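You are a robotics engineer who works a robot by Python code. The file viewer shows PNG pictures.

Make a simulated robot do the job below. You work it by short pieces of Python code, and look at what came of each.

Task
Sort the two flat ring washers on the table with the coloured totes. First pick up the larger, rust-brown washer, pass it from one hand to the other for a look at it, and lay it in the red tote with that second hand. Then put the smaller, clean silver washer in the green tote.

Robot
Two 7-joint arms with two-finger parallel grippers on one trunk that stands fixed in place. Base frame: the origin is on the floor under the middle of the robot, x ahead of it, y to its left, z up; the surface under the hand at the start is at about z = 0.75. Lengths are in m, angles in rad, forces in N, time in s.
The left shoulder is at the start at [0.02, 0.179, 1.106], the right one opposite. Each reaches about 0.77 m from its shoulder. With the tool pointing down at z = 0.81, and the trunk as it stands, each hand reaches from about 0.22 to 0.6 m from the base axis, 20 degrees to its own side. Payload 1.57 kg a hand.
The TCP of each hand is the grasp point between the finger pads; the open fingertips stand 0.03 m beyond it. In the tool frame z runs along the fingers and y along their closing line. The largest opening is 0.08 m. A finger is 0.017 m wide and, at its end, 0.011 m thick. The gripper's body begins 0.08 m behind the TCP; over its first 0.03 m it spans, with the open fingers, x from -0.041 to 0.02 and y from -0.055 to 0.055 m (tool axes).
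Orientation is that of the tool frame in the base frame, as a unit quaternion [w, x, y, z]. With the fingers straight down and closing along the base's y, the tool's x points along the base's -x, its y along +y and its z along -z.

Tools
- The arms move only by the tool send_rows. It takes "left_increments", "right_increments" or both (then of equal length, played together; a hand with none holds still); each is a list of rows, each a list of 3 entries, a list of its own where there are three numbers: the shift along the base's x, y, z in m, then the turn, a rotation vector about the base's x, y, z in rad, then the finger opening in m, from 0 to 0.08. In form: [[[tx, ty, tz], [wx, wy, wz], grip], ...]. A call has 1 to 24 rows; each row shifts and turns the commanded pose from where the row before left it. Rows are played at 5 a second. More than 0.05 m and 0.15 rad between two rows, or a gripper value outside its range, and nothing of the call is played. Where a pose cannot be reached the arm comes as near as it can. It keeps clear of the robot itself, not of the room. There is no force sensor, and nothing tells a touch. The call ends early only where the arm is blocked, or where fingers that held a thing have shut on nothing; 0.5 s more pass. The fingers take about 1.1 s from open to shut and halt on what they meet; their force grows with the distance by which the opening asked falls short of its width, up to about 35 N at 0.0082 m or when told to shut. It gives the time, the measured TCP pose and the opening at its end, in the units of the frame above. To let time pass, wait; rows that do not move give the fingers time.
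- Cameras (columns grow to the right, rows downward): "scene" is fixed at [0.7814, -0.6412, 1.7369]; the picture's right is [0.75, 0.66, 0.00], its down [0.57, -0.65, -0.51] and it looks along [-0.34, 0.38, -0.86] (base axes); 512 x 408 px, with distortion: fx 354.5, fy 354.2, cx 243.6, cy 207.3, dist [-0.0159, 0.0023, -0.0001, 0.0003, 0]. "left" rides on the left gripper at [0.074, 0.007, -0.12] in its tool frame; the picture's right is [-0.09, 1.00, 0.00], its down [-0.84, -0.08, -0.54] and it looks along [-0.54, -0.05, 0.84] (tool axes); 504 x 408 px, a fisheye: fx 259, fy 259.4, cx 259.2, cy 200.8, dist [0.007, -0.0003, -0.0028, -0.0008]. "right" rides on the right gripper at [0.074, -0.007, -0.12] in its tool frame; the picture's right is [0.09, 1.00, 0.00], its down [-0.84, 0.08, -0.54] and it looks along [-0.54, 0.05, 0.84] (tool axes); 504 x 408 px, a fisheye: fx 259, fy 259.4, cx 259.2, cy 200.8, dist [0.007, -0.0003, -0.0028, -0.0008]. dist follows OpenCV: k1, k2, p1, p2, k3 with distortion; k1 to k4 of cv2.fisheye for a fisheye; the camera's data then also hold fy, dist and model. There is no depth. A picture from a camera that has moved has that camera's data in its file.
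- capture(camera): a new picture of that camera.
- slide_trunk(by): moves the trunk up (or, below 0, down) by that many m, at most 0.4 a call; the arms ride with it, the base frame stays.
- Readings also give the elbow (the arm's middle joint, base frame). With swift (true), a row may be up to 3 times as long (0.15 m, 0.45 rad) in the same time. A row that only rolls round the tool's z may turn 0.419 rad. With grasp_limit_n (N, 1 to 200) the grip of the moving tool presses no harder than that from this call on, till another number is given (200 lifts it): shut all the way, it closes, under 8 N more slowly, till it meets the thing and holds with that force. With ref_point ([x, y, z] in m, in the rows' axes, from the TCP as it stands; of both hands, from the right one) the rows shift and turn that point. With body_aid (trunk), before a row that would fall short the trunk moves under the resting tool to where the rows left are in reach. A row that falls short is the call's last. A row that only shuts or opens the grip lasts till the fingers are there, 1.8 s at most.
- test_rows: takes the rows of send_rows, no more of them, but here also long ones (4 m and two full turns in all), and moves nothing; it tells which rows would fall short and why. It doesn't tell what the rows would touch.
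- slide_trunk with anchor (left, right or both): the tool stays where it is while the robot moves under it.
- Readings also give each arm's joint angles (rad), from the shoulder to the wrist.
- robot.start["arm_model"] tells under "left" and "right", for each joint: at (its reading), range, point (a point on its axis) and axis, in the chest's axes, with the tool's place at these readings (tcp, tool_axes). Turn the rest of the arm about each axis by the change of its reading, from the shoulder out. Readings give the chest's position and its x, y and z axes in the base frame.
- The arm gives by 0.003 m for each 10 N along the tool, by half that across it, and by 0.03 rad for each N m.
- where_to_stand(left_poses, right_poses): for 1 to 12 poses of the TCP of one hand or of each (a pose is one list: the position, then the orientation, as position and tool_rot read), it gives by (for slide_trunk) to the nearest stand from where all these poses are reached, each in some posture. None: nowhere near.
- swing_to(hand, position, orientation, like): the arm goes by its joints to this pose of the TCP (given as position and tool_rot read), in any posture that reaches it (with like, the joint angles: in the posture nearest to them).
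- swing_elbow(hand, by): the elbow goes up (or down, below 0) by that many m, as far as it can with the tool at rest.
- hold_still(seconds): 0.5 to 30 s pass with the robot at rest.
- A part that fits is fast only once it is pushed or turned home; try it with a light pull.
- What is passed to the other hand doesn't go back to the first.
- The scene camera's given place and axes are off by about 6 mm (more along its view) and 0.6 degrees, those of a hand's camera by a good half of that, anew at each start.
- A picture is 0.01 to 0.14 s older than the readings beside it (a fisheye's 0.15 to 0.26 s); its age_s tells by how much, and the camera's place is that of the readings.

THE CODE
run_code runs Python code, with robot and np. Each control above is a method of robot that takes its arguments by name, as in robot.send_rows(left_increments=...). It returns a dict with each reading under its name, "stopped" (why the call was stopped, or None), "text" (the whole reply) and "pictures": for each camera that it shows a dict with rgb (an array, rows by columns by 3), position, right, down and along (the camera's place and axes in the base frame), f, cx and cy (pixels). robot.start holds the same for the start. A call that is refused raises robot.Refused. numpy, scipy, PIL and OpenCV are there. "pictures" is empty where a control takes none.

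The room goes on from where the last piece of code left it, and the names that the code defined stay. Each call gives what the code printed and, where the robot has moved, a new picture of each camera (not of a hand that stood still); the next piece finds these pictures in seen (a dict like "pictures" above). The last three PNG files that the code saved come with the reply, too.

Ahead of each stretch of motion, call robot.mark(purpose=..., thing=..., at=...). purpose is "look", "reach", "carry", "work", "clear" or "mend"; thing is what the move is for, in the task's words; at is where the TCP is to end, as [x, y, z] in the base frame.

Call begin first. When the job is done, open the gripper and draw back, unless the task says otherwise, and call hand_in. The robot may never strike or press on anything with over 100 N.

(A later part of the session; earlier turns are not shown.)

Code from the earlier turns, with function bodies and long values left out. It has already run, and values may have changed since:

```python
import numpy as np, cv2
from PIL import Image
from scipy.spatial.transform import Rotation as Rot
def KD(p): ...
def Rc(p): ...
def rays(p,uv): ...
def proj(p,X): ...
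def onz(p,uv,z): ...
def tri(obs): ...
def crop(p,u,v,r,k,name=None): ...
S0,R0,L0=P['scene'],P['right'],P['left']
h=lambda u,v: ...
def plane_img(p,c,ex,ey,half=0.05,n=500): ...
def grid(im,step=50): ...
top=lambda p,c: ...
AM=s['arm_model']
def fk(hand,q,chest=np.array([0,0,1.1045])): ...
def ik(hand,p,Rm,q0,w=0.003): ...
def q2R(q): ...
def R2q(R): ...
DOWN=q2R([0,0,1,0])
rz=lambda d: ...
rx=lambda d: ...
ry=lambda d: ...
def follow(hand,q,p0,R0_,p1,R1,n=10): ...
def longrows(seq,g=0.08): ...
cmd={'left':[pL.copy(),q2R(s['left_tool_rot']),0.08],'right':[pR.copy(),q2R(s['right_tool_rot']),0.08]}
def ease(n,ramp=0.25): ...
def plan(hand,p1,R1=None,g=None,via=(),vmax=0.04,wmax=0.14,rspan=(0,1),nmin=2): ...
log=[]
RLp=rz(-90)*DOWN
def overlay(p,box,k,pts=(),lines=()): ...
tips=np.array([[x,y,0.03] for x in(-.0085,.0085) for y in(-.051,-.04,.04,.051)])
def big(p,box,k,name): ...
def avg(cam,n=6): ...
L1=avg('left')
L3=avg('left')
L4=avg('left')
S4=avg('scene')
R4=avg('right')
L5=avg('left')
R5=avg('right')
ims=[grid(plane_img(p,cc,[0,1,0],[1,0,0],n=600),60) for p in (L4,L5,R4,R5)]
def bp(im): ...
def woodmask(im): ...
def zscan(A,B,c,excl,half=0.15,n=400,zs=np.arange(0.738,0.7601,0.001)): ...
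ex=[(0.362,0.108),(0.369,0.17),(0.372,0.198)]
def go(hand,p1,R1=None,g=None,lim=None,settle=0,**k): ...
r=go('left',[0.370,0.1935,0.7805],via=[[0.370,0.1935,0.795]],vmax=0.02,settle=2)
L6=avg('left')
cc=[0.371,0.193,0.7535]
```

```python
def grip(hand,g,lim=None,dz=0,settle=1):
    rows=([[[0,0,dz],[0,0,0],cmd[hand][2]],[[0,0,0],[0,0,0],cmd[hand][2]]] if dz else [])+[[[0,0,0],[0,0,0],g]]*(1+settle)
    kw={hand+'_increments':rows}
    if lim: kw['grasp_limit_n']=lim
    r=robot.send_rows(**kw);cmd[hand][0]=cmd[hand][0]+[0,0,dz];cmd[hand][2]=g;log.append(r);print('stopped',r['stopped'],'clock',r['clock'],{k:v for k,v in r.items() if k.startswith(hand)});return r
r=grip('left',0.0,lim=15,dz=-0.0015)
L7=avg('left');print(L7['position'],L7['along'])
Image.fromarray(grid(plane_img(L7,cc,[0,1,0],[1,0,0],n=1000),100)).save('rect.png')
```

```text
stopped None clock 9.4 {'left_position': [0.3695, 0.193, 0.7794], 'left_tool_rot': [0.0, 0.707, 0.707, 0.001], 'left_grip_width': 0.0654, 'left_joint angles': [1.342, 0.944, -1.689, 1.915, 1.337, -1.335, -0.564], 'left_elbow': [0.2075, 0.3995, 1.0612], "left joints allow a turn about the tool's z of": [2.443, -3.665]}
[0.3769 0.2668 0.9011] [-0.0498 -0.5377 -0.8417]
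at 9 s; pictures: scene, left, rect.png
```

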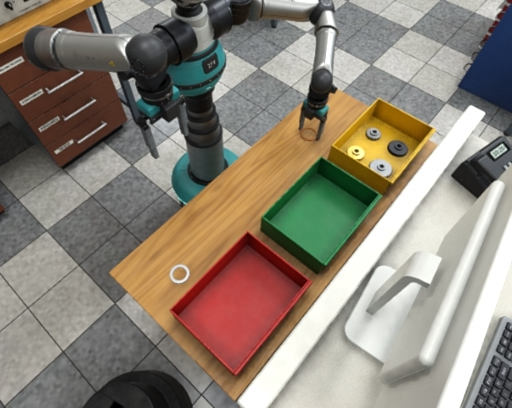

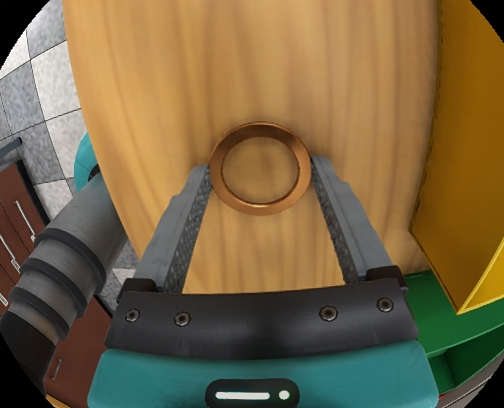

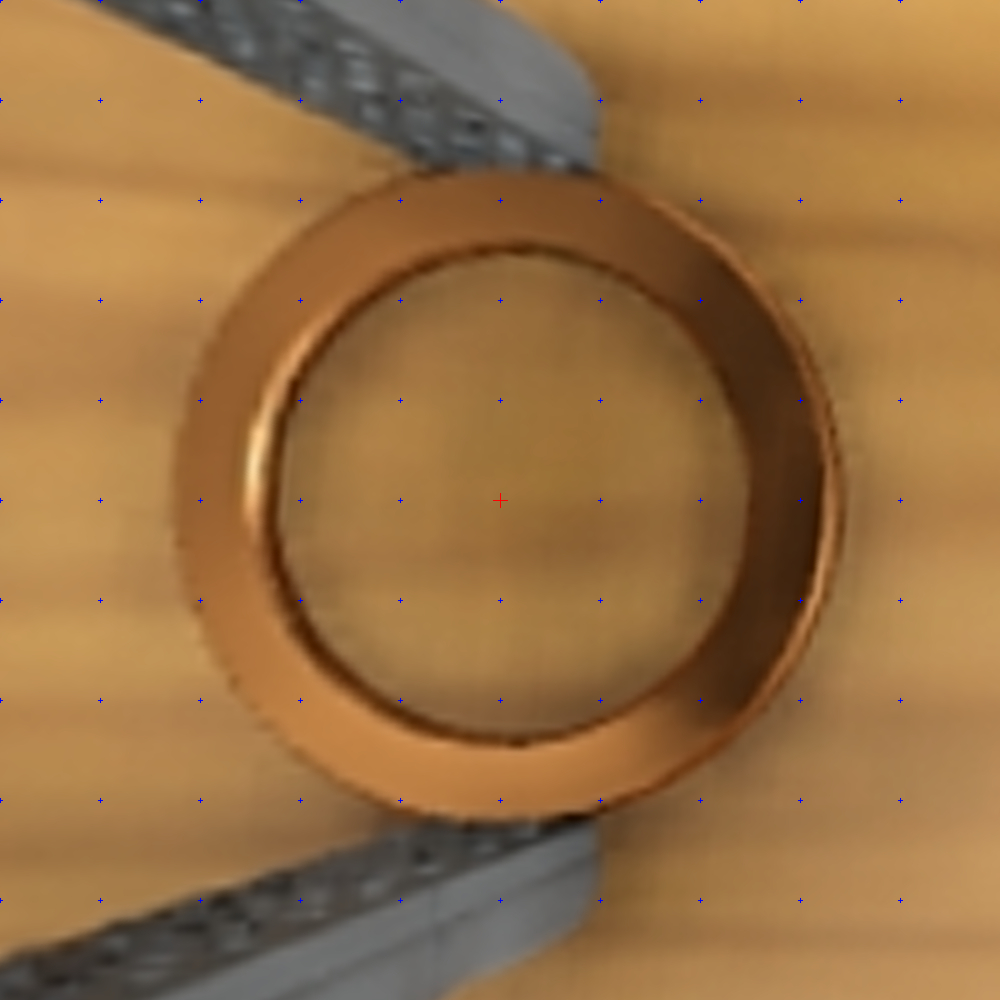

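```python
robot.mark(purpose='carry',thing='rust-brown washer',at=[0.40,-0.03,1.0])
r=go('left',[0.370,0.1935,0.835],vmax=0.025)
L8=avg('left',3)
Image.fromarray(np.hstack([np.array(crop(p,260,168,75,5)) for p in (L7,L8)])).save('hold.png')
a_,b_=15,7.5
H=np.array([0.41,-0.06,1.0])
RLh=rz(b_)*rx(-90)*RLp; RRh=rz(b_-a_)*rx(90)*DOWN
print(RLh.as_matrix(),RRh.as_matrix())
pLh=H-RLh.apply([0,0,0.0275]);pRh=H-RRh.apply([0,0,0.0255]);pRpre=pRh-RRh.apply([0,0,0.09])
print(pLh,pRh,pRpre)
qR0=np.array(r['right_joint angles'])
for like in ([0.4,0.9,-0.4,1.9,2.3,-0.8,0.3],[0.7,0.85,-0.7,1.9,2.2,-0.8,0.4],[0.35,0.7,-0.3,1.8,2.0,-0.9,0.3]):
    q,e=ik('right',pRpre,RRh.as_matrix(),np.array(like));print(q,e,fk('right',q)[2][3])
    print(np.array([fk('right',qR0+(q-qR0)*t)[0] for t in np.linspace(0,1,7)]))
```

```text
5 rows; stopped: None clock 10.9
{'left_position': [0.3687, 0.196, 0.8337], 'left_tool_rot': [0.0, 0.707, 0.707, 0.001], 'left_grip_width': 0.0654, 'left_joint angles': [1.466, 0.979, -1.658, 1.979, 1.447, -1.436, -0.559], 'left_elbow': [0.2035, 0.4089, 1.0837], "left joints allow a turn about the tool's z of": [2.443, -3.491]}
[[-0.      0.9914  0.1305]
 [ 0.      0.1305 -0.9914]
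 [-1.     -0.     -0.    ]] [[-0.9914  0.      0.1305]
 [ 0.1305  0.      0.9914]
 [ 0.      1.     -0.    ]]
[ 0.4064 -0.0327  1.    ] [ 0.4067 -0.0853  1.    ] [ 0.3949 -0.1745  1.    ]
[ 0.3557  0.9982 -0.2496  1.6814  2.544  -1.2149  0.2129] 3.107204938212306e-05 [ 0.1027 -0.4201  0.9606]
[[ 0.2947 -0.3436  1.1303]
 [ 0.305  -0.3418  1.0942]
 [ 0.3194 -0.328   1.0615]
 [ 0.3371 -0.3034  1.0344]
 [ 0.3568 -0.269   1.0144]
 [ 0.3768 -0.2258  1.0026]
 [ 0.3949 -0.1745  1.    ]]
[ 0.39    1.0563 -0.3379  1.6812  2.6196 -1.1803  0.1535] 4.564037962891094e-05 [ 0.1023 -0.4281  0.9746]
[[ 0.2947 -0.3436  1.1303]
 [ 0.3042 -0.3409  1.0943]
 [ 0.3182 -0.3265  1.0622]
 [ 0.3358 -0.3018  1.0358]
 [ 0.3557 -0.2677  1.0163]
 [ 0.3762 -0.2251  1.0042]
 [ 0.3949 -0.1745  1.    ]]
[ 0.3168  0.8579 -0.0802  1.6814  2.3797 -1.3111  0.3375] 2.727974170498767e-05 [ 0.1066 -0.398   0.9307]
[[ 0.2947 -0.3436  1.1303]
 [ 0.3059 -0.3444  1.0944]
 [ 0.3207 -0.3324  1.0605]
 [ 0.3386 -0.3083  1.0318]
 [ 0.3582 -0.273   1.0107]
 [ 0.3777 -0.2278  0.9995]
 [ 0.3949 -0.1745  1.    ]]
at 11 s; pictures: scene, left, hold.png
```

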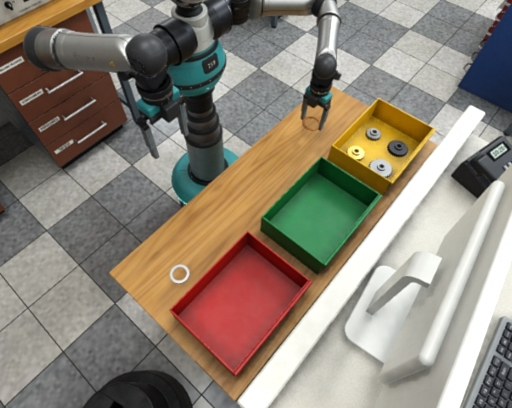

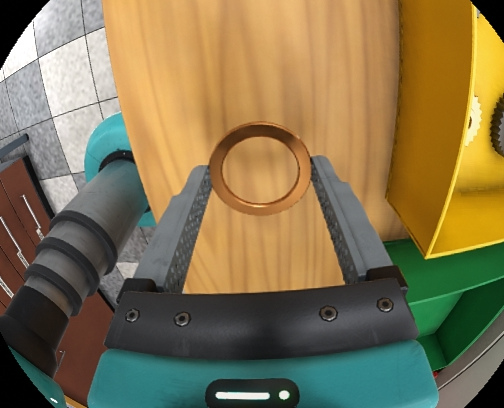

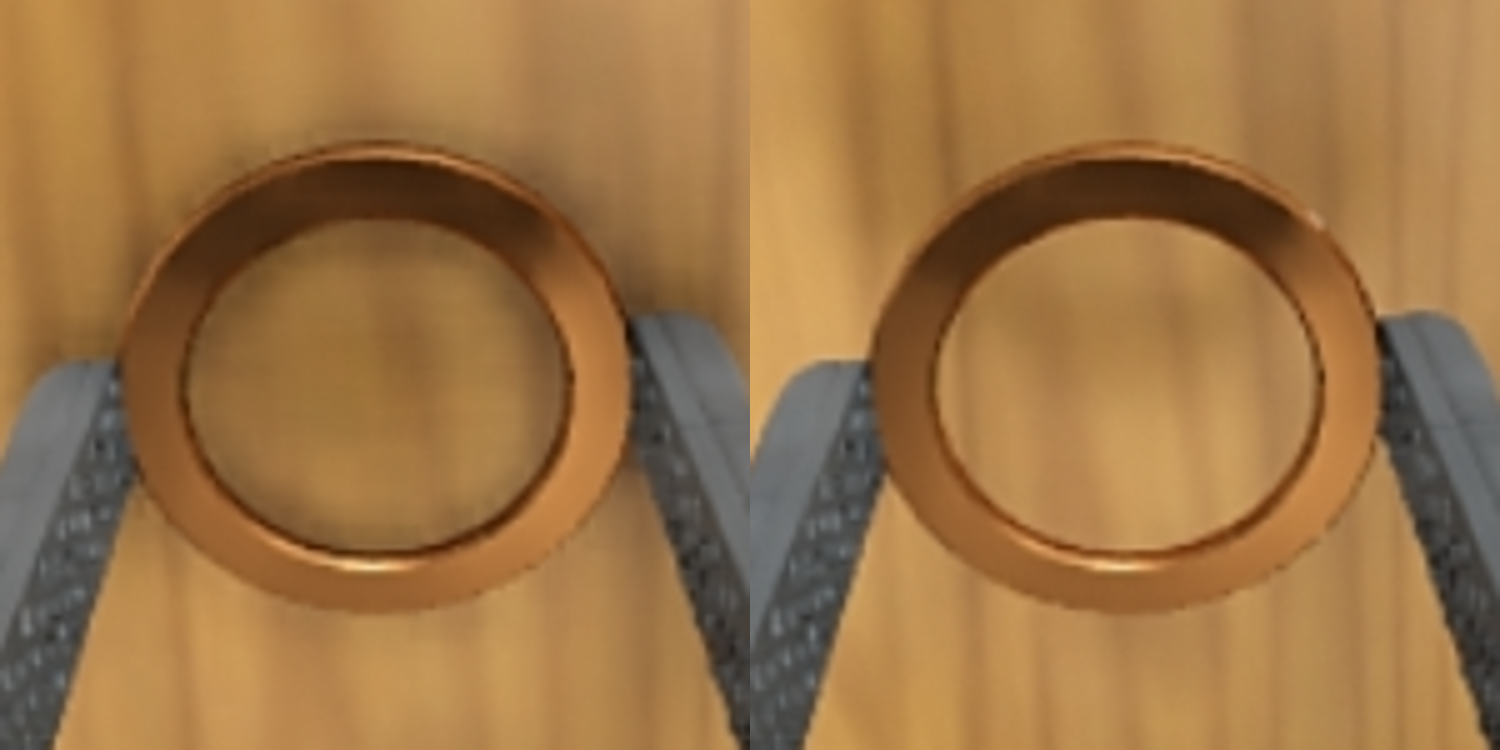

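```python
robot.mark(purpose='carry',thing='rust-brown washer',at=pLh.tolist())
r=go('left',pLh,RLh,via=[[0.38,0.16,0.97]],wmax=0.125)
if r['stopped'] is None and r['left_grip_width']>0.06:
    robot.mark(purpose='reach',thing='rust-brown washer',at=pRh.tolist())
    r=robot.swing_to(hand='right',position=pRpre.tolist(),orientation=R2q(RRh),like=[0.3557,0.9982,-0.2496,1.6814,2.544,-1.2149,0.2129])
    print(r['stopped'],r['text']);log.append(r);cmd['right']=[pRpre.copy(),RRh,0.08]
```

```text
16 rows; stopped: None clock 14.4
{'left_position': [0.4072, -0.0285, 1.0009], 'left_tool_rot': [0.531, 0.465, 0.533, -0.466], 'left_grip_width': 0.0654, 'left_joint angles': [0.873, 0.815, -1.025, 1.89, 2.468, -0.541, -1.295], 'left_elbow': [0.1953, 0.3758, 0.9776], "left joints allow a turn about the tool's z of": [2.094, -4.538]}
None clock: 18.7
left_position: [0.4071, -0.0285, 1.0008]
left_tool_rot: [0.53, 0.466, 0.534, -0.466]
left_grip_width: 0.0654
left_joint angles: [0.873, 0.815, -1.025, 1.888, 2.468, -0.543, -1.295]
left_elbow: [0.1953, 0.3758, 0.9776]
right_position: [0.3945, -0.1751, 0.9988]
right_tool_rot: [0.045, 0.048, 0.706, 0.705]
right_grip_width: 0.0798
right_joint angles: [-0.956, 2.124, 0.279, 1.679, 0.642, 1.241, 2.344]
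right_elbow: [0.1667, -0.4191, 1.1762]
trunk travel left (down, up): [-0.159, 0.411]
chest position: [0.0001, 0.0004, 1.1051]
chest axes: [[1.0, 0.0, -0.0001], [0.0, 1.0, 0.0001], [0.0001, -0.0001, 1.0]]
at 19 s; pictures: scene, right, left
```

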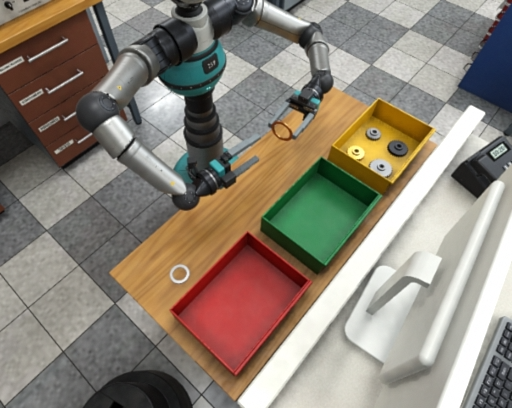

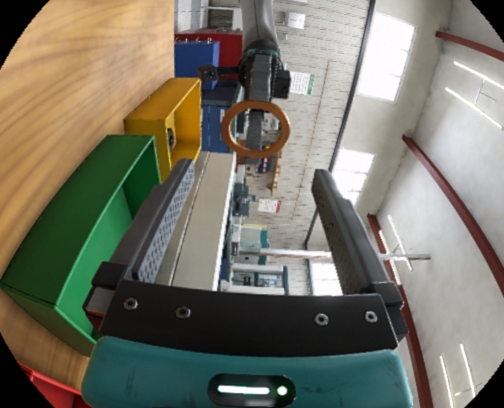

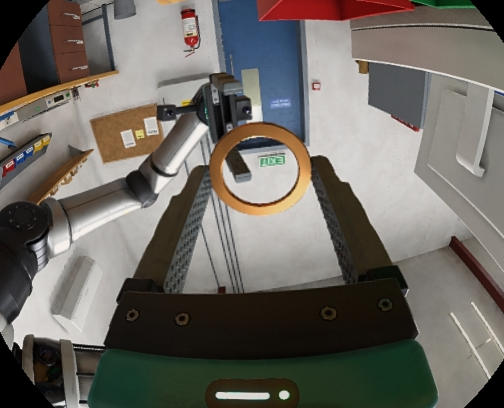

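```python
qR=np.array(r['right_joint angles'])
for yaw,pp in ((-20,[0.57,-0.39]),(-20,[0.555,-0.36]),(0,[0.555,-0.36])):
    Rp=rz(yaw)*ry(-15)*DOWN
    seq=[(pRpre,RRh),(pRh,RRh),(pRh-RRh.apply([0,0,0.05]),RRh),(pp+[0.92],Rp),(pp+[0.785],Rp)]
    q=qR.copy()
    for a,b in zip(seq[:-1],seq[1:]):
        q,e=follow('right',q,np.array(a[0]),a[1],b[0],b[1],20);print(q,round(e,4),fk('right',q)[2][3])
    print(robot.test_rows(right_increments=longrows(seq))['text'])
    print(robot.where_to_stand(right_poses=[pp+[0.785]+R2q(Rp)])['text'])
print(robot.test_rows(right_increments=longrows(seq[:2]))['text'])
```

```text
[-1.0591  2.2653  0.4474  1.8083  0.819   1.022   2.2201] 0.0 [ 0.2031 -0.3951  1.1781]
[-0.9937  2.1816  0.3473  1.7505  0.7147  1.1371  2.2918] 0.0 [ 0.181  -0.4122  1.1776]
[-1.1317  2.5656  0.1601  0.775  -0.2575  0.9517  3.002 ] 0.0559 [ 0.2551 -0.334   1.1841]
[-1.1519  2.5656  0.0298  1.1759 -0.15    0.4553  3.002 ] 0.0668 [ 0.255  -0.3371  1.1782]
right hand would fall short: row 3, 4 (row 3: joint 2, 7 at its end (1 is at the shoulder); short by 0.077 m and 0.401 rad; another posture of the arm reaches the last pose; with body_aid the robot looks for a place from which the rows are in reach)
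by: None
[-1.0591  2.2653  0.4474  1.8083  0.819   1.022   2.2201] 0.0 [ 0.2031 -0.3951  1.1781]
[-0.9937  2.1816  0.3473  1.7505  0.7147  1.1371  2.2918] 0.0 [ 0.181  -0.4122  1.1776]
[-0.9969  2.5656  0.0744  1.0315 -0.2123  0.8103  3.002 ] 0.0695 [ 0.2413 -0.336   1.214 ]
[-1.1519  2.5656  0.0521  1.2324 -0.1475  0.4221  3.002 ] 0.0687 [ 0.2553 -0.3366  1.1784]
right hand would fall short: row 3, 4 (row 3: joint 2, 7 at its end (1 is at the shoulder); short by 0.078 m and 0.454 rad; another posture of the arm reaches the last pose; with body_aid the robot looks for a place from which the rows are in reach)
by: -0.1
[-1.0591  2.2653  0.4474  1.8083  0.819   1.022   2.2201] 0.0 [ 0.2031 -0.3951  1.1781]
[-0.9937  2.1816  0.3473  1.7505  0.7147  1.1371  2.2918] 0.0 [ 0.181  -0.4122  1.1776]
[-1.0303  2.5656  0.2888  1.0154 -0.5349  0.8963  3.002 ] 0.0096 [ 0.2471 -0.331   1.2092]
[-1.1519  2.5656  0.1645  1.2334 -0.4706  0.4845  3.002 ] 0.0387 [ 0.2567 -0.3339  1.1794]
right hand would fall short: row 3, 4 (row 3: joint 2, 7 at its end (1 is at the shoulder); short by 0.007 m and 0.052 rad; another posture of the arm reaches the last pose; with body_aid the robot looks for a place from which the rows are in reach)
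by: -0.1
every row is in reach
at 19 s; pictures: scene
```

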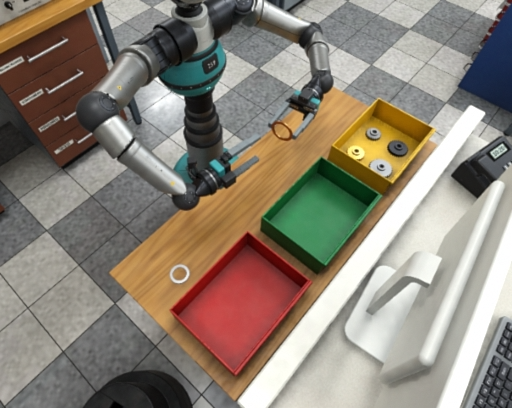

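```python
print('partition top, near edge ends',tri([(S0,h(474,803)),(L0,h(67,557))]),tri([(S0,h(941,211)),(L0,h(966,511))]))
Rp=rz(-20)*ry(-15)*DOWN
qa=np.array([-1.0591,2.2653,0.4474,1.8083,0.819,1.022,2.2201])
rng=np.random.default_rng(0);rg=np.array(AM['right']['range']);sols=[]
for i in range(60):
    q,e=ik('right',np.array([0.56,-0.385,0.93]),Rp.as_matrix(),rng.uniform(rg[:,0],rg[:,1]),w=0.001)
    if e<1e-3 and all(np.abs(q-x).max()>0.5 for x in sols): sols.append(q)
for q in sols:
    T=np.array([(lambda f:f[0]+f[1][:,2]*0.03)(fk('right',qa+(q-qa)*t)) for t in np.linspace(0,1,21)])
    print(q.round(2),T.min(0),T.max(0),T[2],T[10])
R9=avg('right');L9=avg('left');S9=avg('scene')
def tool_from_cam(p,hand):
    Cn=Rc(dict(right=[-0.0916,0.9958,0],down=[-0.8363,-0.0769,-0.5428],along=[-0.5405,-0.0497,0.8399]) if hand=='left' else dict(right=[0.0916,0.9958,0],down=[-0.8363,0.0769,-0.5428],along=[-0.5405,0.0497,0.8399]))
    Rt=Rc(p)@Cn.T;return p['position']-Rt@np.array([0.074,0.007 if hand=='left' else -0.007,-0.12]),Rt
tl,Rl=tool_from_cam(L9,'left');tr,Rr=tool_from_cam(R9,'right');print(tl,tr)
ringc=tl+Rl@[-0.0005,0,0.0275];print(ringc)
th=np.linspace(0,2*np.pi,60);circ=lambda c,R_,rad,dz:c+np.c_[rad*np.cos(th),rad*np.sin(th),0*th+dz]@R_.T
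Image.fromarray(overlay(R9,(160,60,360,210),6,tips@Rr.T+tr,[circ(ringc,Rl,.0332,.0025),circ(ringc,Rl,.025,.0025)])).save('ov.png')
```

```text
partition top, near edge ends (array([ 0.7583, -0.6291,  0.9406]), [0.0044, 0.0044]) (array([0.7596, 0.46  , 0.9466]), [0.0013, 0.0013])
[ 2.02  0.11  2.51  0.95 -2.5  -0.95 -0.31] [-0.1485 -0.8536  0.7282] [ 0.5673 -0.0555  1.5672] [ 0.4678 -0.1155  1.1509] [-0.0851 -0.7541  1.4221]
[ 1.73 -0.08  1.78  0.95 -1.68 -1.28 -0.52] [ 0.0937 -0.8836  0.8078] [ 0.5673 -0.0555  1.4632] [ 0.4839 -0.1365  1.1181] [ 0.1551 -0.7879  1.3751]
[ 1.2   0.62 -0.48  0.95 -2.48  1.75 -2.86] [ 0.3858 -0.4078  0.827 ] [ 0.5673 -0.0555  1.0278] [ 0.4078 -0.1307  1.0244] [ 0.391  -0.3767  0.9235]
[ 1.43  0.79 -1.13  0.95 -1.97  1.55 -2.7 ] [ 0.3862 -0.3877  0.8165] [ 0.5673 -0.0555  1.0177] [ 0.4157 -0.1386  1.0157] [ 0.3875 -0.3621  0.9115]
[ 1.68  0.82 -1.69  0.95 -1.61  1.36 -2.65] [ 0.3893 -0.3876  0.8006] [ 0.5673 -0.0555  1.01  ] [ 0.4224 -0.1491  1.0094] [ 0.3902 -0.356   0.8922]
[ 1.26  0.69 -0.7   0.95  0.86 -1.69  0.36] [ 0.4106 -0.6466  0.8436] [ 0.5673 -0.0555  1.0626] [ 0.5038 -0.1671  1.0186] [ 0.5219 -0.6317  0.992 ]
[1.91 0.   2.2  0.95 1.03 1.07 2.7 ] [-0.1871 -0.7086  0.7672] [ 0.5673 -0.0555  1.529 ] [ 0.45   -0.1288  1.2129] [-0.1537 -0.6173  1.3539]
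[ 1.44 -0.05  1.16  0.95  2.04  1.58  2.68] [ 0.0252 -0.7573  0.8368] [ 0.5673 -0.0555  1.4448] [ 0.463 -0.15   1.174] [ 0.0593 -0.6785  1.3308]
[-1.15  2.44  0.72  0.95  2.07 -1.09  0.42] [ 0.4106 -0.393   0.9   ] [ 0.6615 -0.0555  1.    ] [ 0.4862 -0.0797  0.9811] [ 0.6585 -0.2773  0.9326]
[ 1.7   0.82 -1.72  0.95  1.55 -1.34  0.49] [ 0.4106 -0.599   0.7882] [ 0.5682 -0.0555  1.0263] [ 0.5028 -0.1842  1.0113] [ 0.5038 -0.599   0.8979]
[ 2.03  0.65 -2.57  0.95 -0.94  1.04 -2.76] [ 0.396  -0.3876  0.7552] [ 0.5673 -0.0555  1.    ] [ 0.4335 -0.1721  0.9985] [ 0.3981 -0.3267  0.8351]
[ 1.15  0.32  0.17  0.95 -0.03 -1.86 -0.03] [ 0.4106 -0.7325  0.8607] [ 0.569  -0.0555  1.1461] [ 0.5027 -0.1601  1.0373] [ 0.4938 -0.6917  1.0971]
[1.18 0.22 0.39 0.95 2.86 1.84 2.99] [ 0.1676 -0.7702  0.8571] [ 0.5673 -0.0555  1.3804] [ 0.473  -0.1575  1.1465] [ 0.197  -0.703   1.2898]
[ 0.4085 -0.0315  1.0015] [ 0.392  -0.1756  1.0004]
[ 0.4121 -0.0587  1.0019]
at 19 s; pictures: ov.png
```

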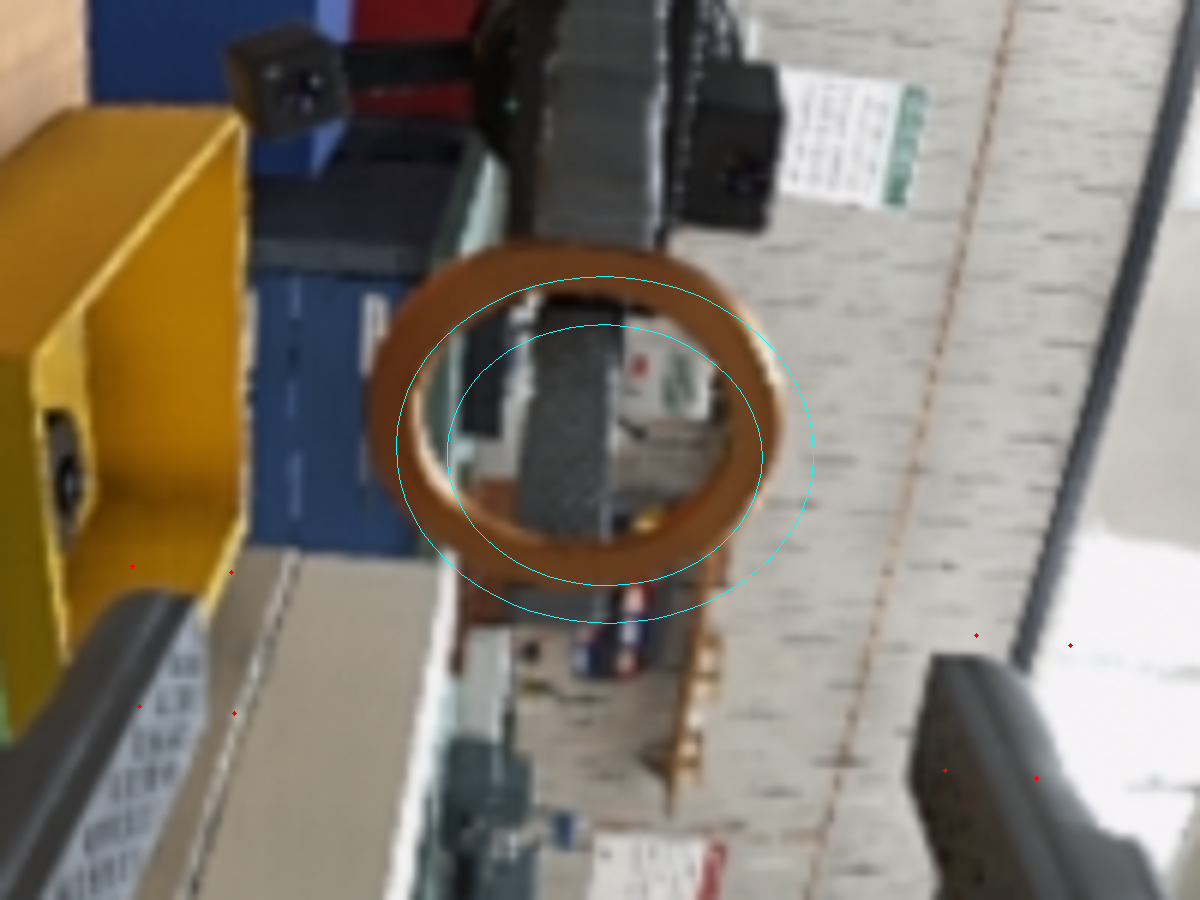

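```python
import time,itertools
def slerp(A,B,f): return Rot.from_rotvec((B*A.inv()).as_rotvec()*f)*A
T=np.array([fk('right',qR0+(qR-qR0)*t)[0] for t in np.linspace(0,1,7)]);print(T)
Rp=rz(10)*ry(-15)*DOWN;pp=[0.565,-0.37]
t0=time.time()
for x,y,z,f in itertools.product((0.36,0.28),(-0.28,-0.40),(0.88,0.98),(0.2,0.6,1.0)):
    seq=[(pRpre,RRh),(pRh,RRh),(pRh-RRh.apply([0,0,0.04]),RRh),([x,y,z],slerp(RRh,Rp,f)),(pp+[0.90],Rp),(pp+[0.785],Rp)]
    print(x,y,z,f,robot.test_rows(right_increments=longrows(seq))['text'][:150].replace('right hand would fall short','').replace('(1 is at the shoulder)',''))
    if time.time()-t0>100: break
print(time.time()-t0)
```

```text
[[ 0.2947 -0.3436  1.1303]
 [ 0.4114 -0.3629  1.0981]
 [ 0.5048 -0.3669  1.0876]
 [ 0.5599 -0.336   1.0822]
 [ 0.562  -0.2739  1.0648]
 [ 0.5033 -0.2082  1.0318]
 [ 0.3946 -0.1748  0.9984]]
0.36 -0.28 0.88 0.2 : row 5 (row 5: joint 1, 2 at its end ; short by 0.106 m and 0.0 rad; another posture of the arm reac
0.36 -0.28 0.88 0.6 : row 5 (row 5: joint 1, 2 at its end ; short by 0.103 m and 0.0 rad; another posture of the arm reac
0.36 -0.28 0.88 1.0 : row 3, 4, 5 (row 3: joint 2, 7 at its end ; short by 0.017 m and 0.157 rad; another posture of the 
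0.36 -0.28 0.98 0.2 : row 5 (row 5: joint 1, 2 at its end ; short by 0.106 m and 0.0 rad; another posture of the arm reac
0.36 -0.28 0.98 0.6 : row 5 (row 5: joint 1, 2 at its end ; short by 0.104 m and 0.0 rad; another posture of the arm reac
0.36 -0.28 0.98 1.0 : row 3, 4, 5 (row 3: joint 2, 7 at its end ; short by 0.018 m and 0.192 rad; another posture of the 
0.36 -0.4 0.88 0.2 : row 3, 4, 5 (row 3: joint 1 at its end ; short by 0.082 m and 0.087 rad; another posture of the arm
0.36 -0.4 0.88 0.6 : row 5 (row 5: joint 1, 2 at its end ; short by 0.103 m and 0.0 rad; another posture of the arm reac
0.36 -0.4 0.88 1.0 : row 5 (row 5: joint 1, 2 at its end ; short by 0.107 m and 0.0 rad; another posture of the arm reac
0.36 -0.4 0.98 0.2 : row 5 (row 5: joint 1, 2 at its end ; short by 0.106 m and 0.0 rad; another posture of the arm reac
0.36 -0.4 0.98 0.6 : row 5 (row 5: joint 1, 2 at its end ; short by 0.103 m and 0.0 rad; another posture of the arm reac
0.36 -0.4 0.98 1.0 : row 5 (row 5: joint 1, 2 at its end ; short by 0.107 m and 0.0 rad; another posture of the arm reac
0.28 -0.28 0.88 0.2 : row 5 (row 5: joint 1, 2 at its end ; short by 0.106 m and 0.0 rad; another posture of the arm reac
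0.28 -0.28 0.88 0.6 : row 5 (row 5: joint 1, 2 at its end ; short by 0.107 m and 0.0 rad; another posture of the arm reac
0.28 -0.28 0.88 1.0 : row 3, 4, 5 (row 3: joint 2, 7 at its end ; short by 0.022 m and 0.175 rad; another posture of the 
0.28 -0.28 0.98 0.2 : row 5 (row 5: joint 1, 2 at its end ; short by 0.106 m and 0.0 rad; another posture of the arm reac
0.28 -0.28 0.98 0.6 : row 5 (row 5: joint 1, 2 at its end ; short by 0.112 m and 0.0 rad; another posture of the arm reac
0.28 -0.28 0.98 1.0 : row 3, 4, 5 (row 3: joint 2, 7 at its end ; short by 0.023 m and 0.192 rad; another posture of the 
0.28 -0.4 0.88 0.2 : row 5 (row 5: joint 1, 2 at its end ; short by 0.107 m and 0.0 rad; another posture of the arm reac
0.28 -0.4 0.88 0.6 : row 5 (row 5: joint 1, 2 at its end ; short by 0.107 m and 0.0 rad; another posture of the arm reac
0.28 -0.4 0.88 1.0 : row 5 (row 5: joint 1, 2 at its end ; short by 0.096 m and 0.0 rad; another posture of the arm reac
0.28 -0.4 0.98 0.2 : row 5 (row 5: joint 1, 2 at its end ; short by 0.107 m and 0.0 rad; another posture of the arm reac
0.28 -0.4 0.98 0.6 : row 5 (row 5: joint 1, 2 at its end ; short by 0.107 m and 0.0 rad; another posture of the arm reac
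0.28 -0.4 0.98 1.0 : row 5 (row 5: joint 1, 2 at its end ; short by 0.096 m and 0.0 rad; another posture of the arm reac
17.01435661315918
at 19 s; pictures: scene
```

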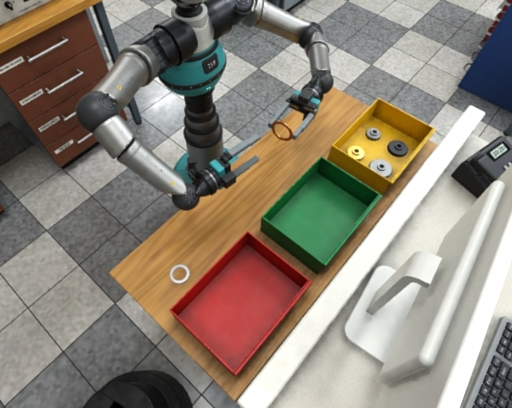

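```python
def tt(seq,hand='right'): return robot.test_rows(**{hand+'_increments':longrows(seq)})['text'][:150].replace('right hand would fall short','').replace('(1 is at the shoulder)','')
dz=0.145
base=[(pRpre,RRh),(pRh,RRh),(pRh-RRh.apply([0,0,0.04]),RRh)]
for yaw,pp in itertools.product((0,10),([0.565,-0.37],[0.575,-0.39],[0.585,-0.39],[0.57,-0.42])):
    Rp=rz(yaw)*ry(-15)*DOWN
    print('red',yaw,pp,tt(base+[(pp+[0.785+dz],Rp),(pp+[0.89+dz],Rp)]))
Rp=rz(10)*ry(-15)*DOWN;pp=[0.565,-0.38]
for yaw,tilt,pg in itertools.product((30,45),(0,10,15,20),([0.54,-0.18],[0.555,-0.165])):
    Rs=rz(yaw)*DOWN;Rg=rz(yaw)*ry(-tilt)*DOWN
    seq=base+[(pp+[0.785+dz],Rp),([0.55,-0.39,0.89+dz],Rp),([0.409,-0.495,0.89+dz],Rs),([0.409,-0.495,0.78+dz],Rs),([0.409,-0.495,0.89+dz],Rs),(pg+[0.89+dz],Rg),(pg+[0.787+dz],Rg)]
    print('green',yaw,tilt,pg,tt(seq))
```

```text
red 0 [0.565, -0.37] : row 4 (row 4: joint 2, 7 at its end ; short by 0.072 m and 0.017 rad; another posture of the arm re
red 0 [0.575, -0.39] : row 4 (row 4: joint 1, 2 at its end ; short by 0.012 m and 0.0 rad; another posture of the arm reac
red 0 [0.585, -0.39] : row 3, 4 (row 3: joint 1, 2 at its end ; short by 0.021 m and 0.087 rad; the last pose is in reach 
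red 0 [0.57, -0.42] : row 3, 4 (row 3: joint 1, 2 at its end ; short by 0.008 m and 0.035 rad; the last pose is in reach 
red 10 [0.565, -0.37] every row is in reach
red 10 [0.575, -0.39] : row 3, 4 (row 3: joint 1, 2 at its end ; short by 0.007 m and 0.035 rad; another posture of the arm
red 10 [0.585, -0.39] : row 3, 4 (row 3: joint 1, 2 at its end ; short by 0.032 m and 0.14 rad; the last pose is in reach w
red 10 [0.57, -0.42] : row 3, 4 (row 3: joint 1, 2 at its end ; short by 0.023 m and 0.087 rad; the last pose is in reach 
green 30 0 [0.54, -0.18] : row 8, 9 (row 8: joint 1, 2, 7 at its end ; short by 0.065 m and 0.0 rad; another posture of the ar
green 30 0 [0.555, -0.165] : row 8, 9 (row 8: joint 1, 2, 7 at its end ; short by 0.092 m and 0.0 rad; another posture of the ar
green 30 10 [0.54, -0.18] : row 8, 9 (row 8: joint 2, 7 at its end ; short by 0.047 m and 0.017 rad; another posture of the arm
green 30 10 [0.555, -0.165] : row 8, 9 (row 8: joint 2, 7 at its end ; short by 0.065 m and 0.017 rad; another posture of the arm
green 30 15 [0.54, -0.18] : row 8, 9 (row 8: joint 2, 7 at its end ; short by 0.037 m and 0.017 rad; another posture of the arm
green 30 15 [0.555, -0.165] : row 8, 9 (row 8: joint 2, 7 at its end ; short by 0.055 m and 0.035 rad; another posture of the arm
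green 30 20 [0.54, -0.18] : row 8, 9 (row 8: joint 2, 7 at its end ; short by 0.026 m and 0.017 rad; another posture of the arm
green 30 20 [0.555, -0.165] : row 8, 9 (row 8: joint 2, 7 at its end ; short by 0.044 m and 0.035 rad; another posture of the arm
green 45 0 [0.54, -0.18] : row 8, 9 (row 8: joint 1, 2 at its end ; short by 0.063 m and 0.0 rad; another posture of the arm r
green 45 0 [0.555, -0.165] : row 8, 9 (row 8: joint 1, 2 at its end ; short by 0.09 m and 0.0 rad; another posture of the arm re
green 45 10 [0.54, -0.18] : row 8, 9 (row 8: joint 1, 2 at its end ; short by 0.013 m and 0.0 rad; another posture of the arm r
green 45 10 [0.555, -0.165] : row 8, 9 (row 8: joint 1, 2 at its end ; short by 0.047 m and 0.017 rad; another posture of the arm
green 45 15 [0.54, -0.18] every row is in reach
green 45 15 [0.555, -0.165] : row 8, 9 (row 8: joint 1, 2 at its end ; short by 0.02 m and 0.017 rad; another posture of the arm 
green 45 20 [0.54, -0.18] every row is in reach
green 45 20 [0.555, -0.165] every row is in reach
at 19 s; pictures: scene
```

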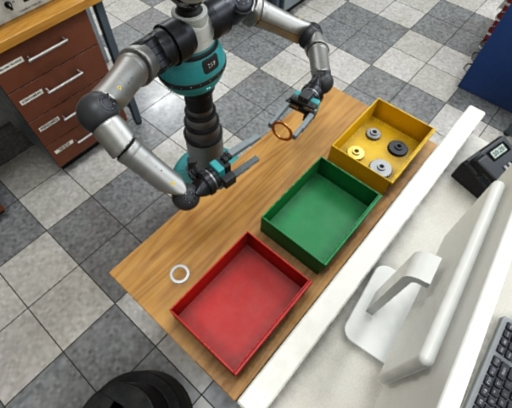

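```python
a_=18
RRh=rz(b_-a_)*rx(90)*DOWN
Hm=np.array([0.411,-0.058,1.0015])
pRh=Hm-RRh.apply([0.001,0,0.026])
robot.mark(purpose='reach',thing='rust-brown washer',at=pRh.tolist())
r=go('right',pRh-RRh.apply([0,0,0.025]),RRh,vmax=0.03,settle=2)
R10=avg('right');L10=avg('left');S10=avg('scene')
tl,Rl=tool_from_cam(L10,'left');tr,Rr=tool_from_cam(R10,'right');print(tl,tr,cmd['right'][0],r['left_position'])
ringc=tl+Rl@[-0.0005,0,0.0275];print(ringc,Rr.T@(ringc-tr))
Image.fromarray(overlay(R10,(160,80,360,230),6,tips@Rr.T+tr,[circ(ringc,Rl,.0332,.0025),circ(ringc,Rl,.025,.0025)])).save('ov.png')
Image.fromarray(overlay(L10,(160,80,360,230),6,tips@Rr.T+tr,[circ(ringc,Rl,.0332,-.0025),circ(ringc,Rl,.025,-.0025)])).save('ovl.png')
```

```text
7 rows; stopped: None clock 20.2
{'right_position': [0.4036, -0.1071, 0.9994], 'right_tool_rot': [0.063, 0.065, 0.703, 0.706], 'right_grip_width': 0.0798, 'right_joint angles': [-1.014, 2.194, 0.396, 1.836, 0.799, 1.014, 2.218], 'right_elbow': [0.1855, -0.4063, 1.1783], "right joints allow a turn about the tool's z of": [1.047, -5.236]}
[ 0.4085 -0.0314  1.0015] [ 0.4035 -0.1099  1.0003] [ 0.4027 -0.1083  1.0015] [0.4071, -0.0284, 1.0009]
[ 0.4121 -0.0586  1.0019] [0.0008 0.0015 0.052 ]
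at 20 s; pictures: scene, right, ov.png, ovl.png
```

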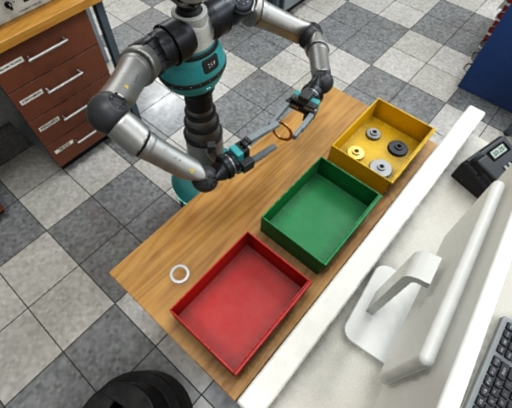

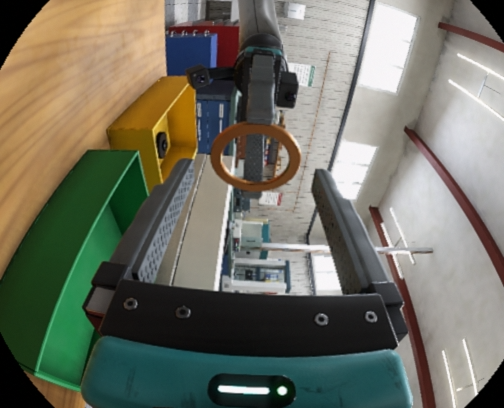

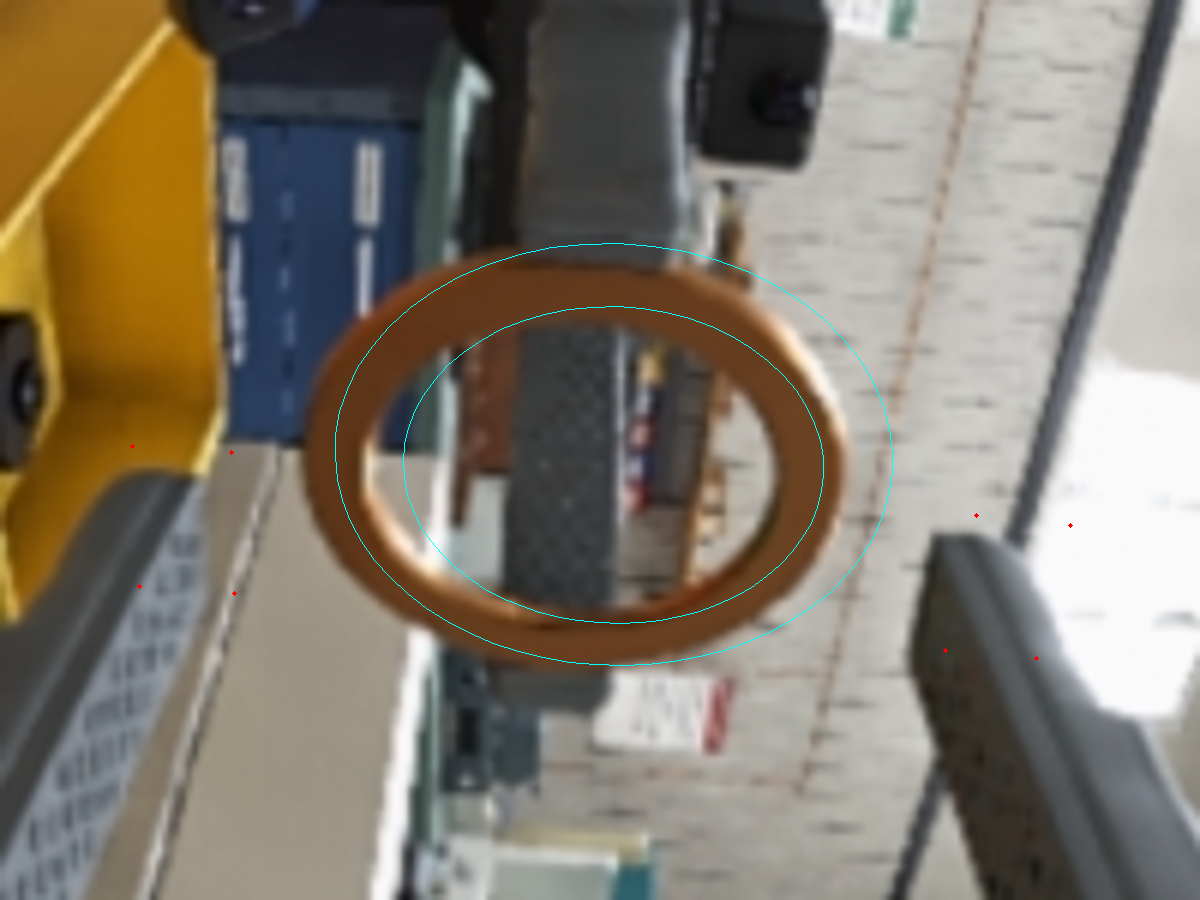

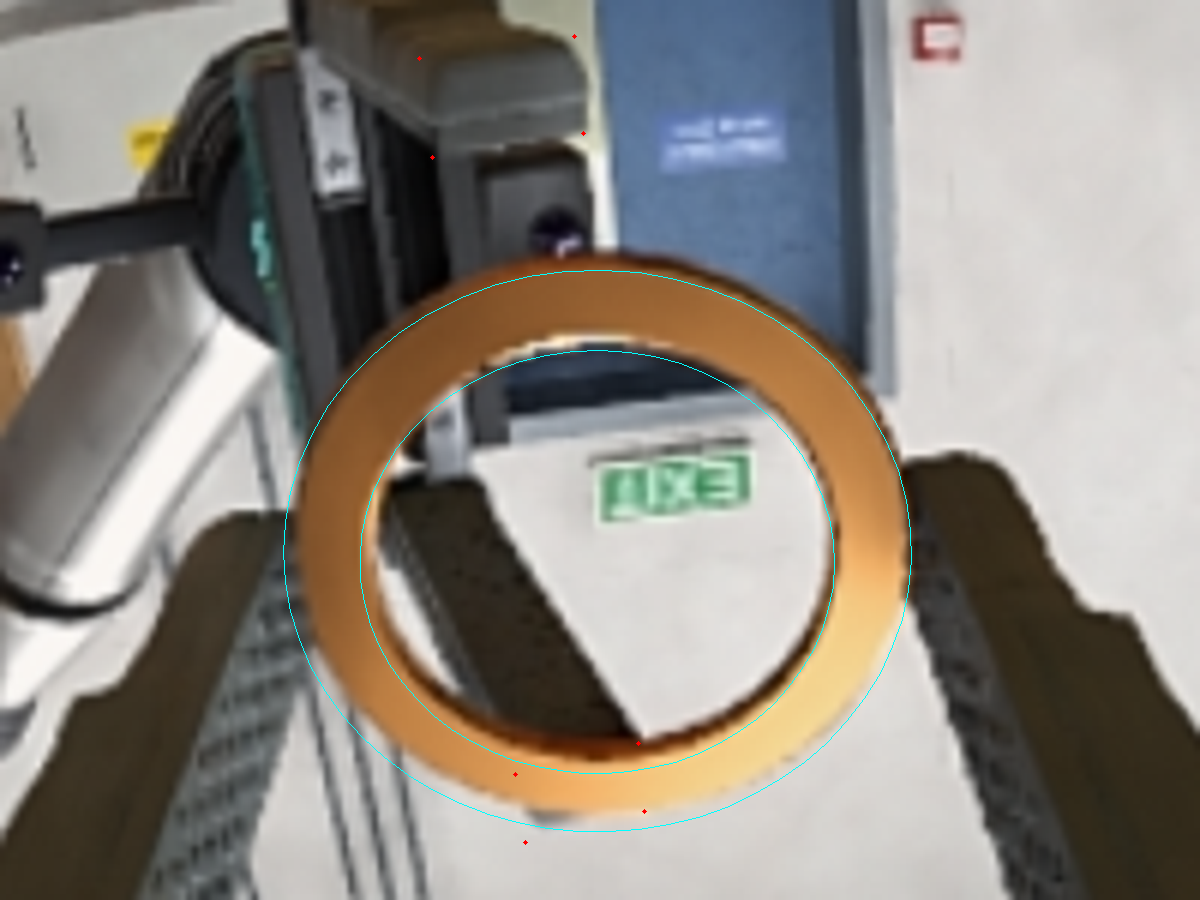

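```python
pRh=cmd['right'][0]+RRh.apply([-0.0007,0.0013,0.0272])
robot.mark(purpose='reach',thing='rust-brown washer',at=pRh.tolist())
r=go('right',pRh,vmax=0.02,settle=2)
R11=avg('right');L11=avg('left')
tl,Rl=tool_from_cam(L11,'left');tr,Rr=tool_from_cam(R11,'right');print(tl,tr,cmd['right'][0],r['left_position'])
ringc=tl+Rl@[-0.0005,0,0.0275];print(ringc,Rr.T@(ringc-tr))
Image.fromarray(overlay(R11,(160,90,360,240),6,tips@Rr.T+tr,[circ(ringc,Rl,.0332,.0025),circ(ringc,Rl,.025,.0025)])).save('ov.png')
Image.fromarray(overlay(L11,(160,85,360,235),6,tips@Rr.T+tr,[circ(ringc,Rl,.0332,-.0025),circ(ringc,Rl,.025,-.0025)])).save('ovl.png')
```

```text
5 rows; stopped: None clock 21.3
{'right_position': [0.409, -0.082, 1.0015], 'right_tool_rot': [0.063, 0.065, 0.703, 0.706], 'right_grip_width': 0.0798, 'right_joint angles': [-1.054, 2.246, 0.457, 1.85, 0.864, 0.96, 2.182], 'right_elbow': [0.201, -0.3995, 1.1806], "right joints allow a turn about the tool's z of": [1.047, -5.236]}
[ 0.4085 -0.0314  1.0015] [ 0.4088 -0.0817  1.0012] [ 0.4083 -0.0817  1.0028] [0.4071, -0.0284, 1.0009]
[ 0.4121 -0.0586  1.0019] [0.0009 0.0006 0.0233]
at 21 s; pictures: scene, right, ov.png, ovl.png
```

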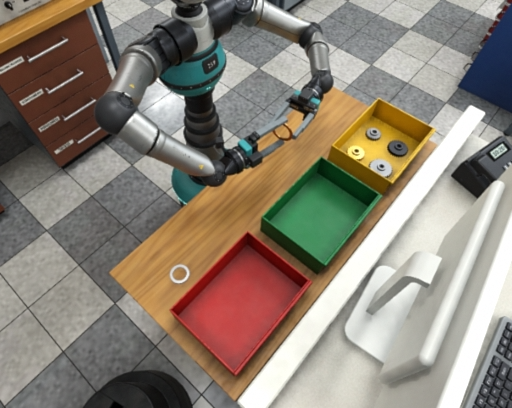

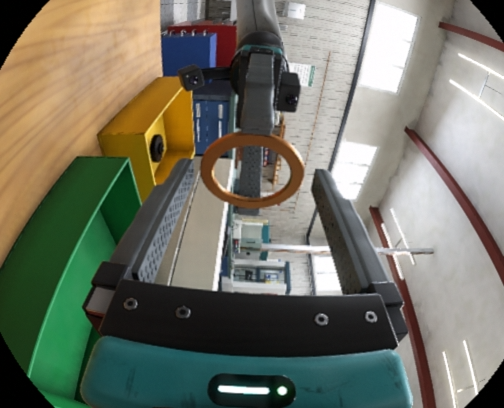

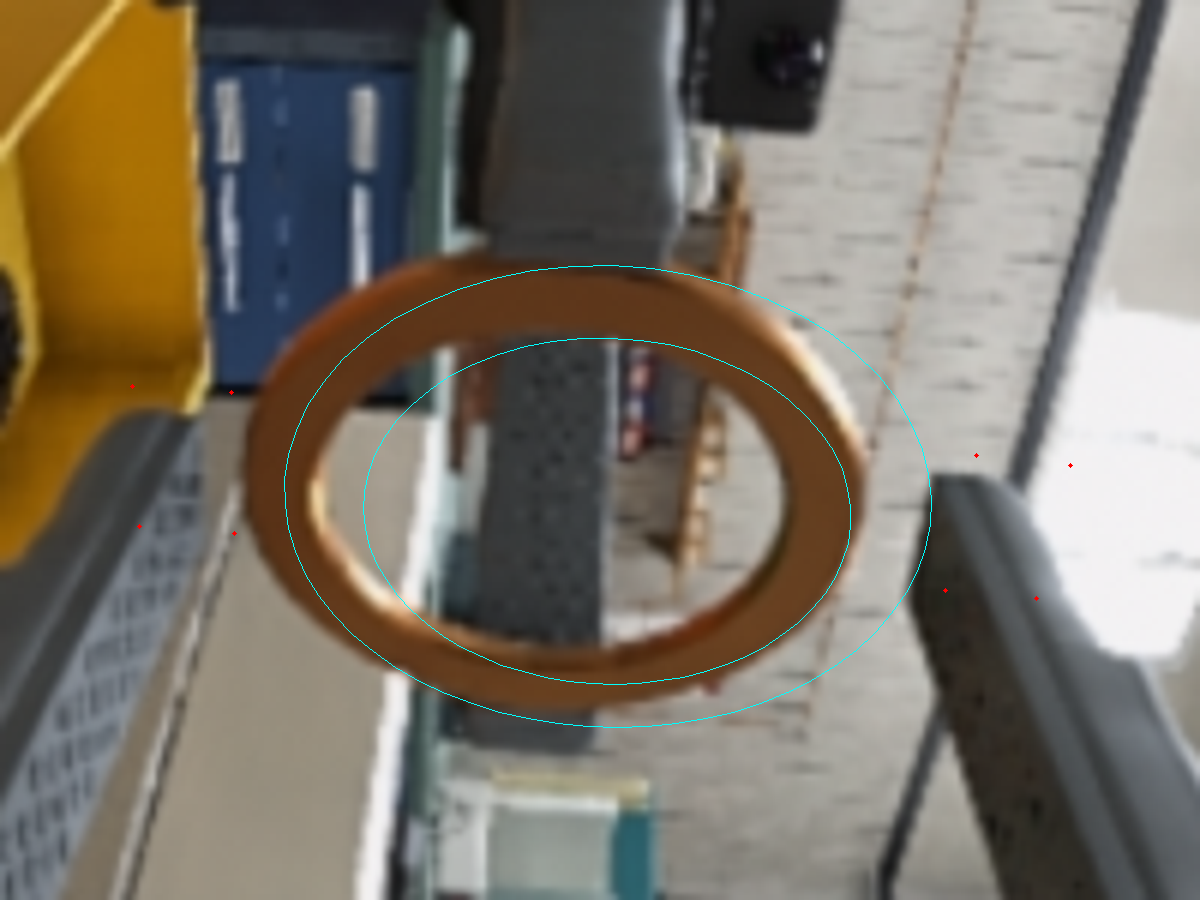

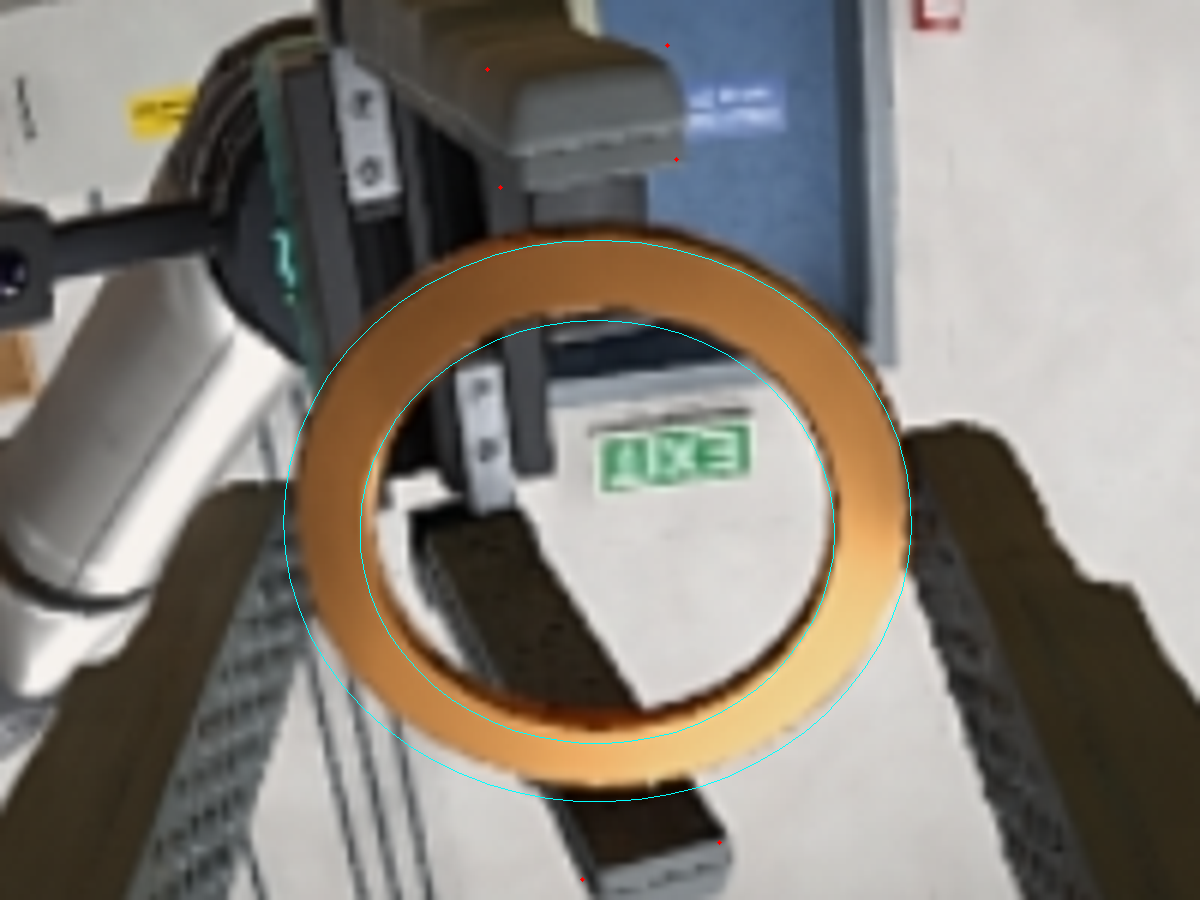

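```python
r=grip('right',0.0,lim=15)
print(r['left_grip_width'],r['left_position'])
R12=avg('right',3);L12=avg('left',3)
Image.fromarray(np.hstack([np.array(crop(p,258,168,80,5)) for p in (R12,L12)])).save('hold.png')
```

```text
stopped None clock 22.7 {'right_position': [0.4091, -0.0821, 1.0011], 'right_tool_rot': [0.064, 0.065, 0.705, 0.704], 'right_grip_width': 0.0668, 'right_joint angles': [-1.052, 2.246, 0.456, 1.852, 0.862, 0.958, 2.183], 'right_elbow': [0.2006, -0.3977, 1.177], "right joints allow a turn about the tool's z of": [1.047, -5.236]}
0.0654 [0.4091, -0.0301, 1.0021]
at 23 s; pictures: scene, right, left, hold.png
```

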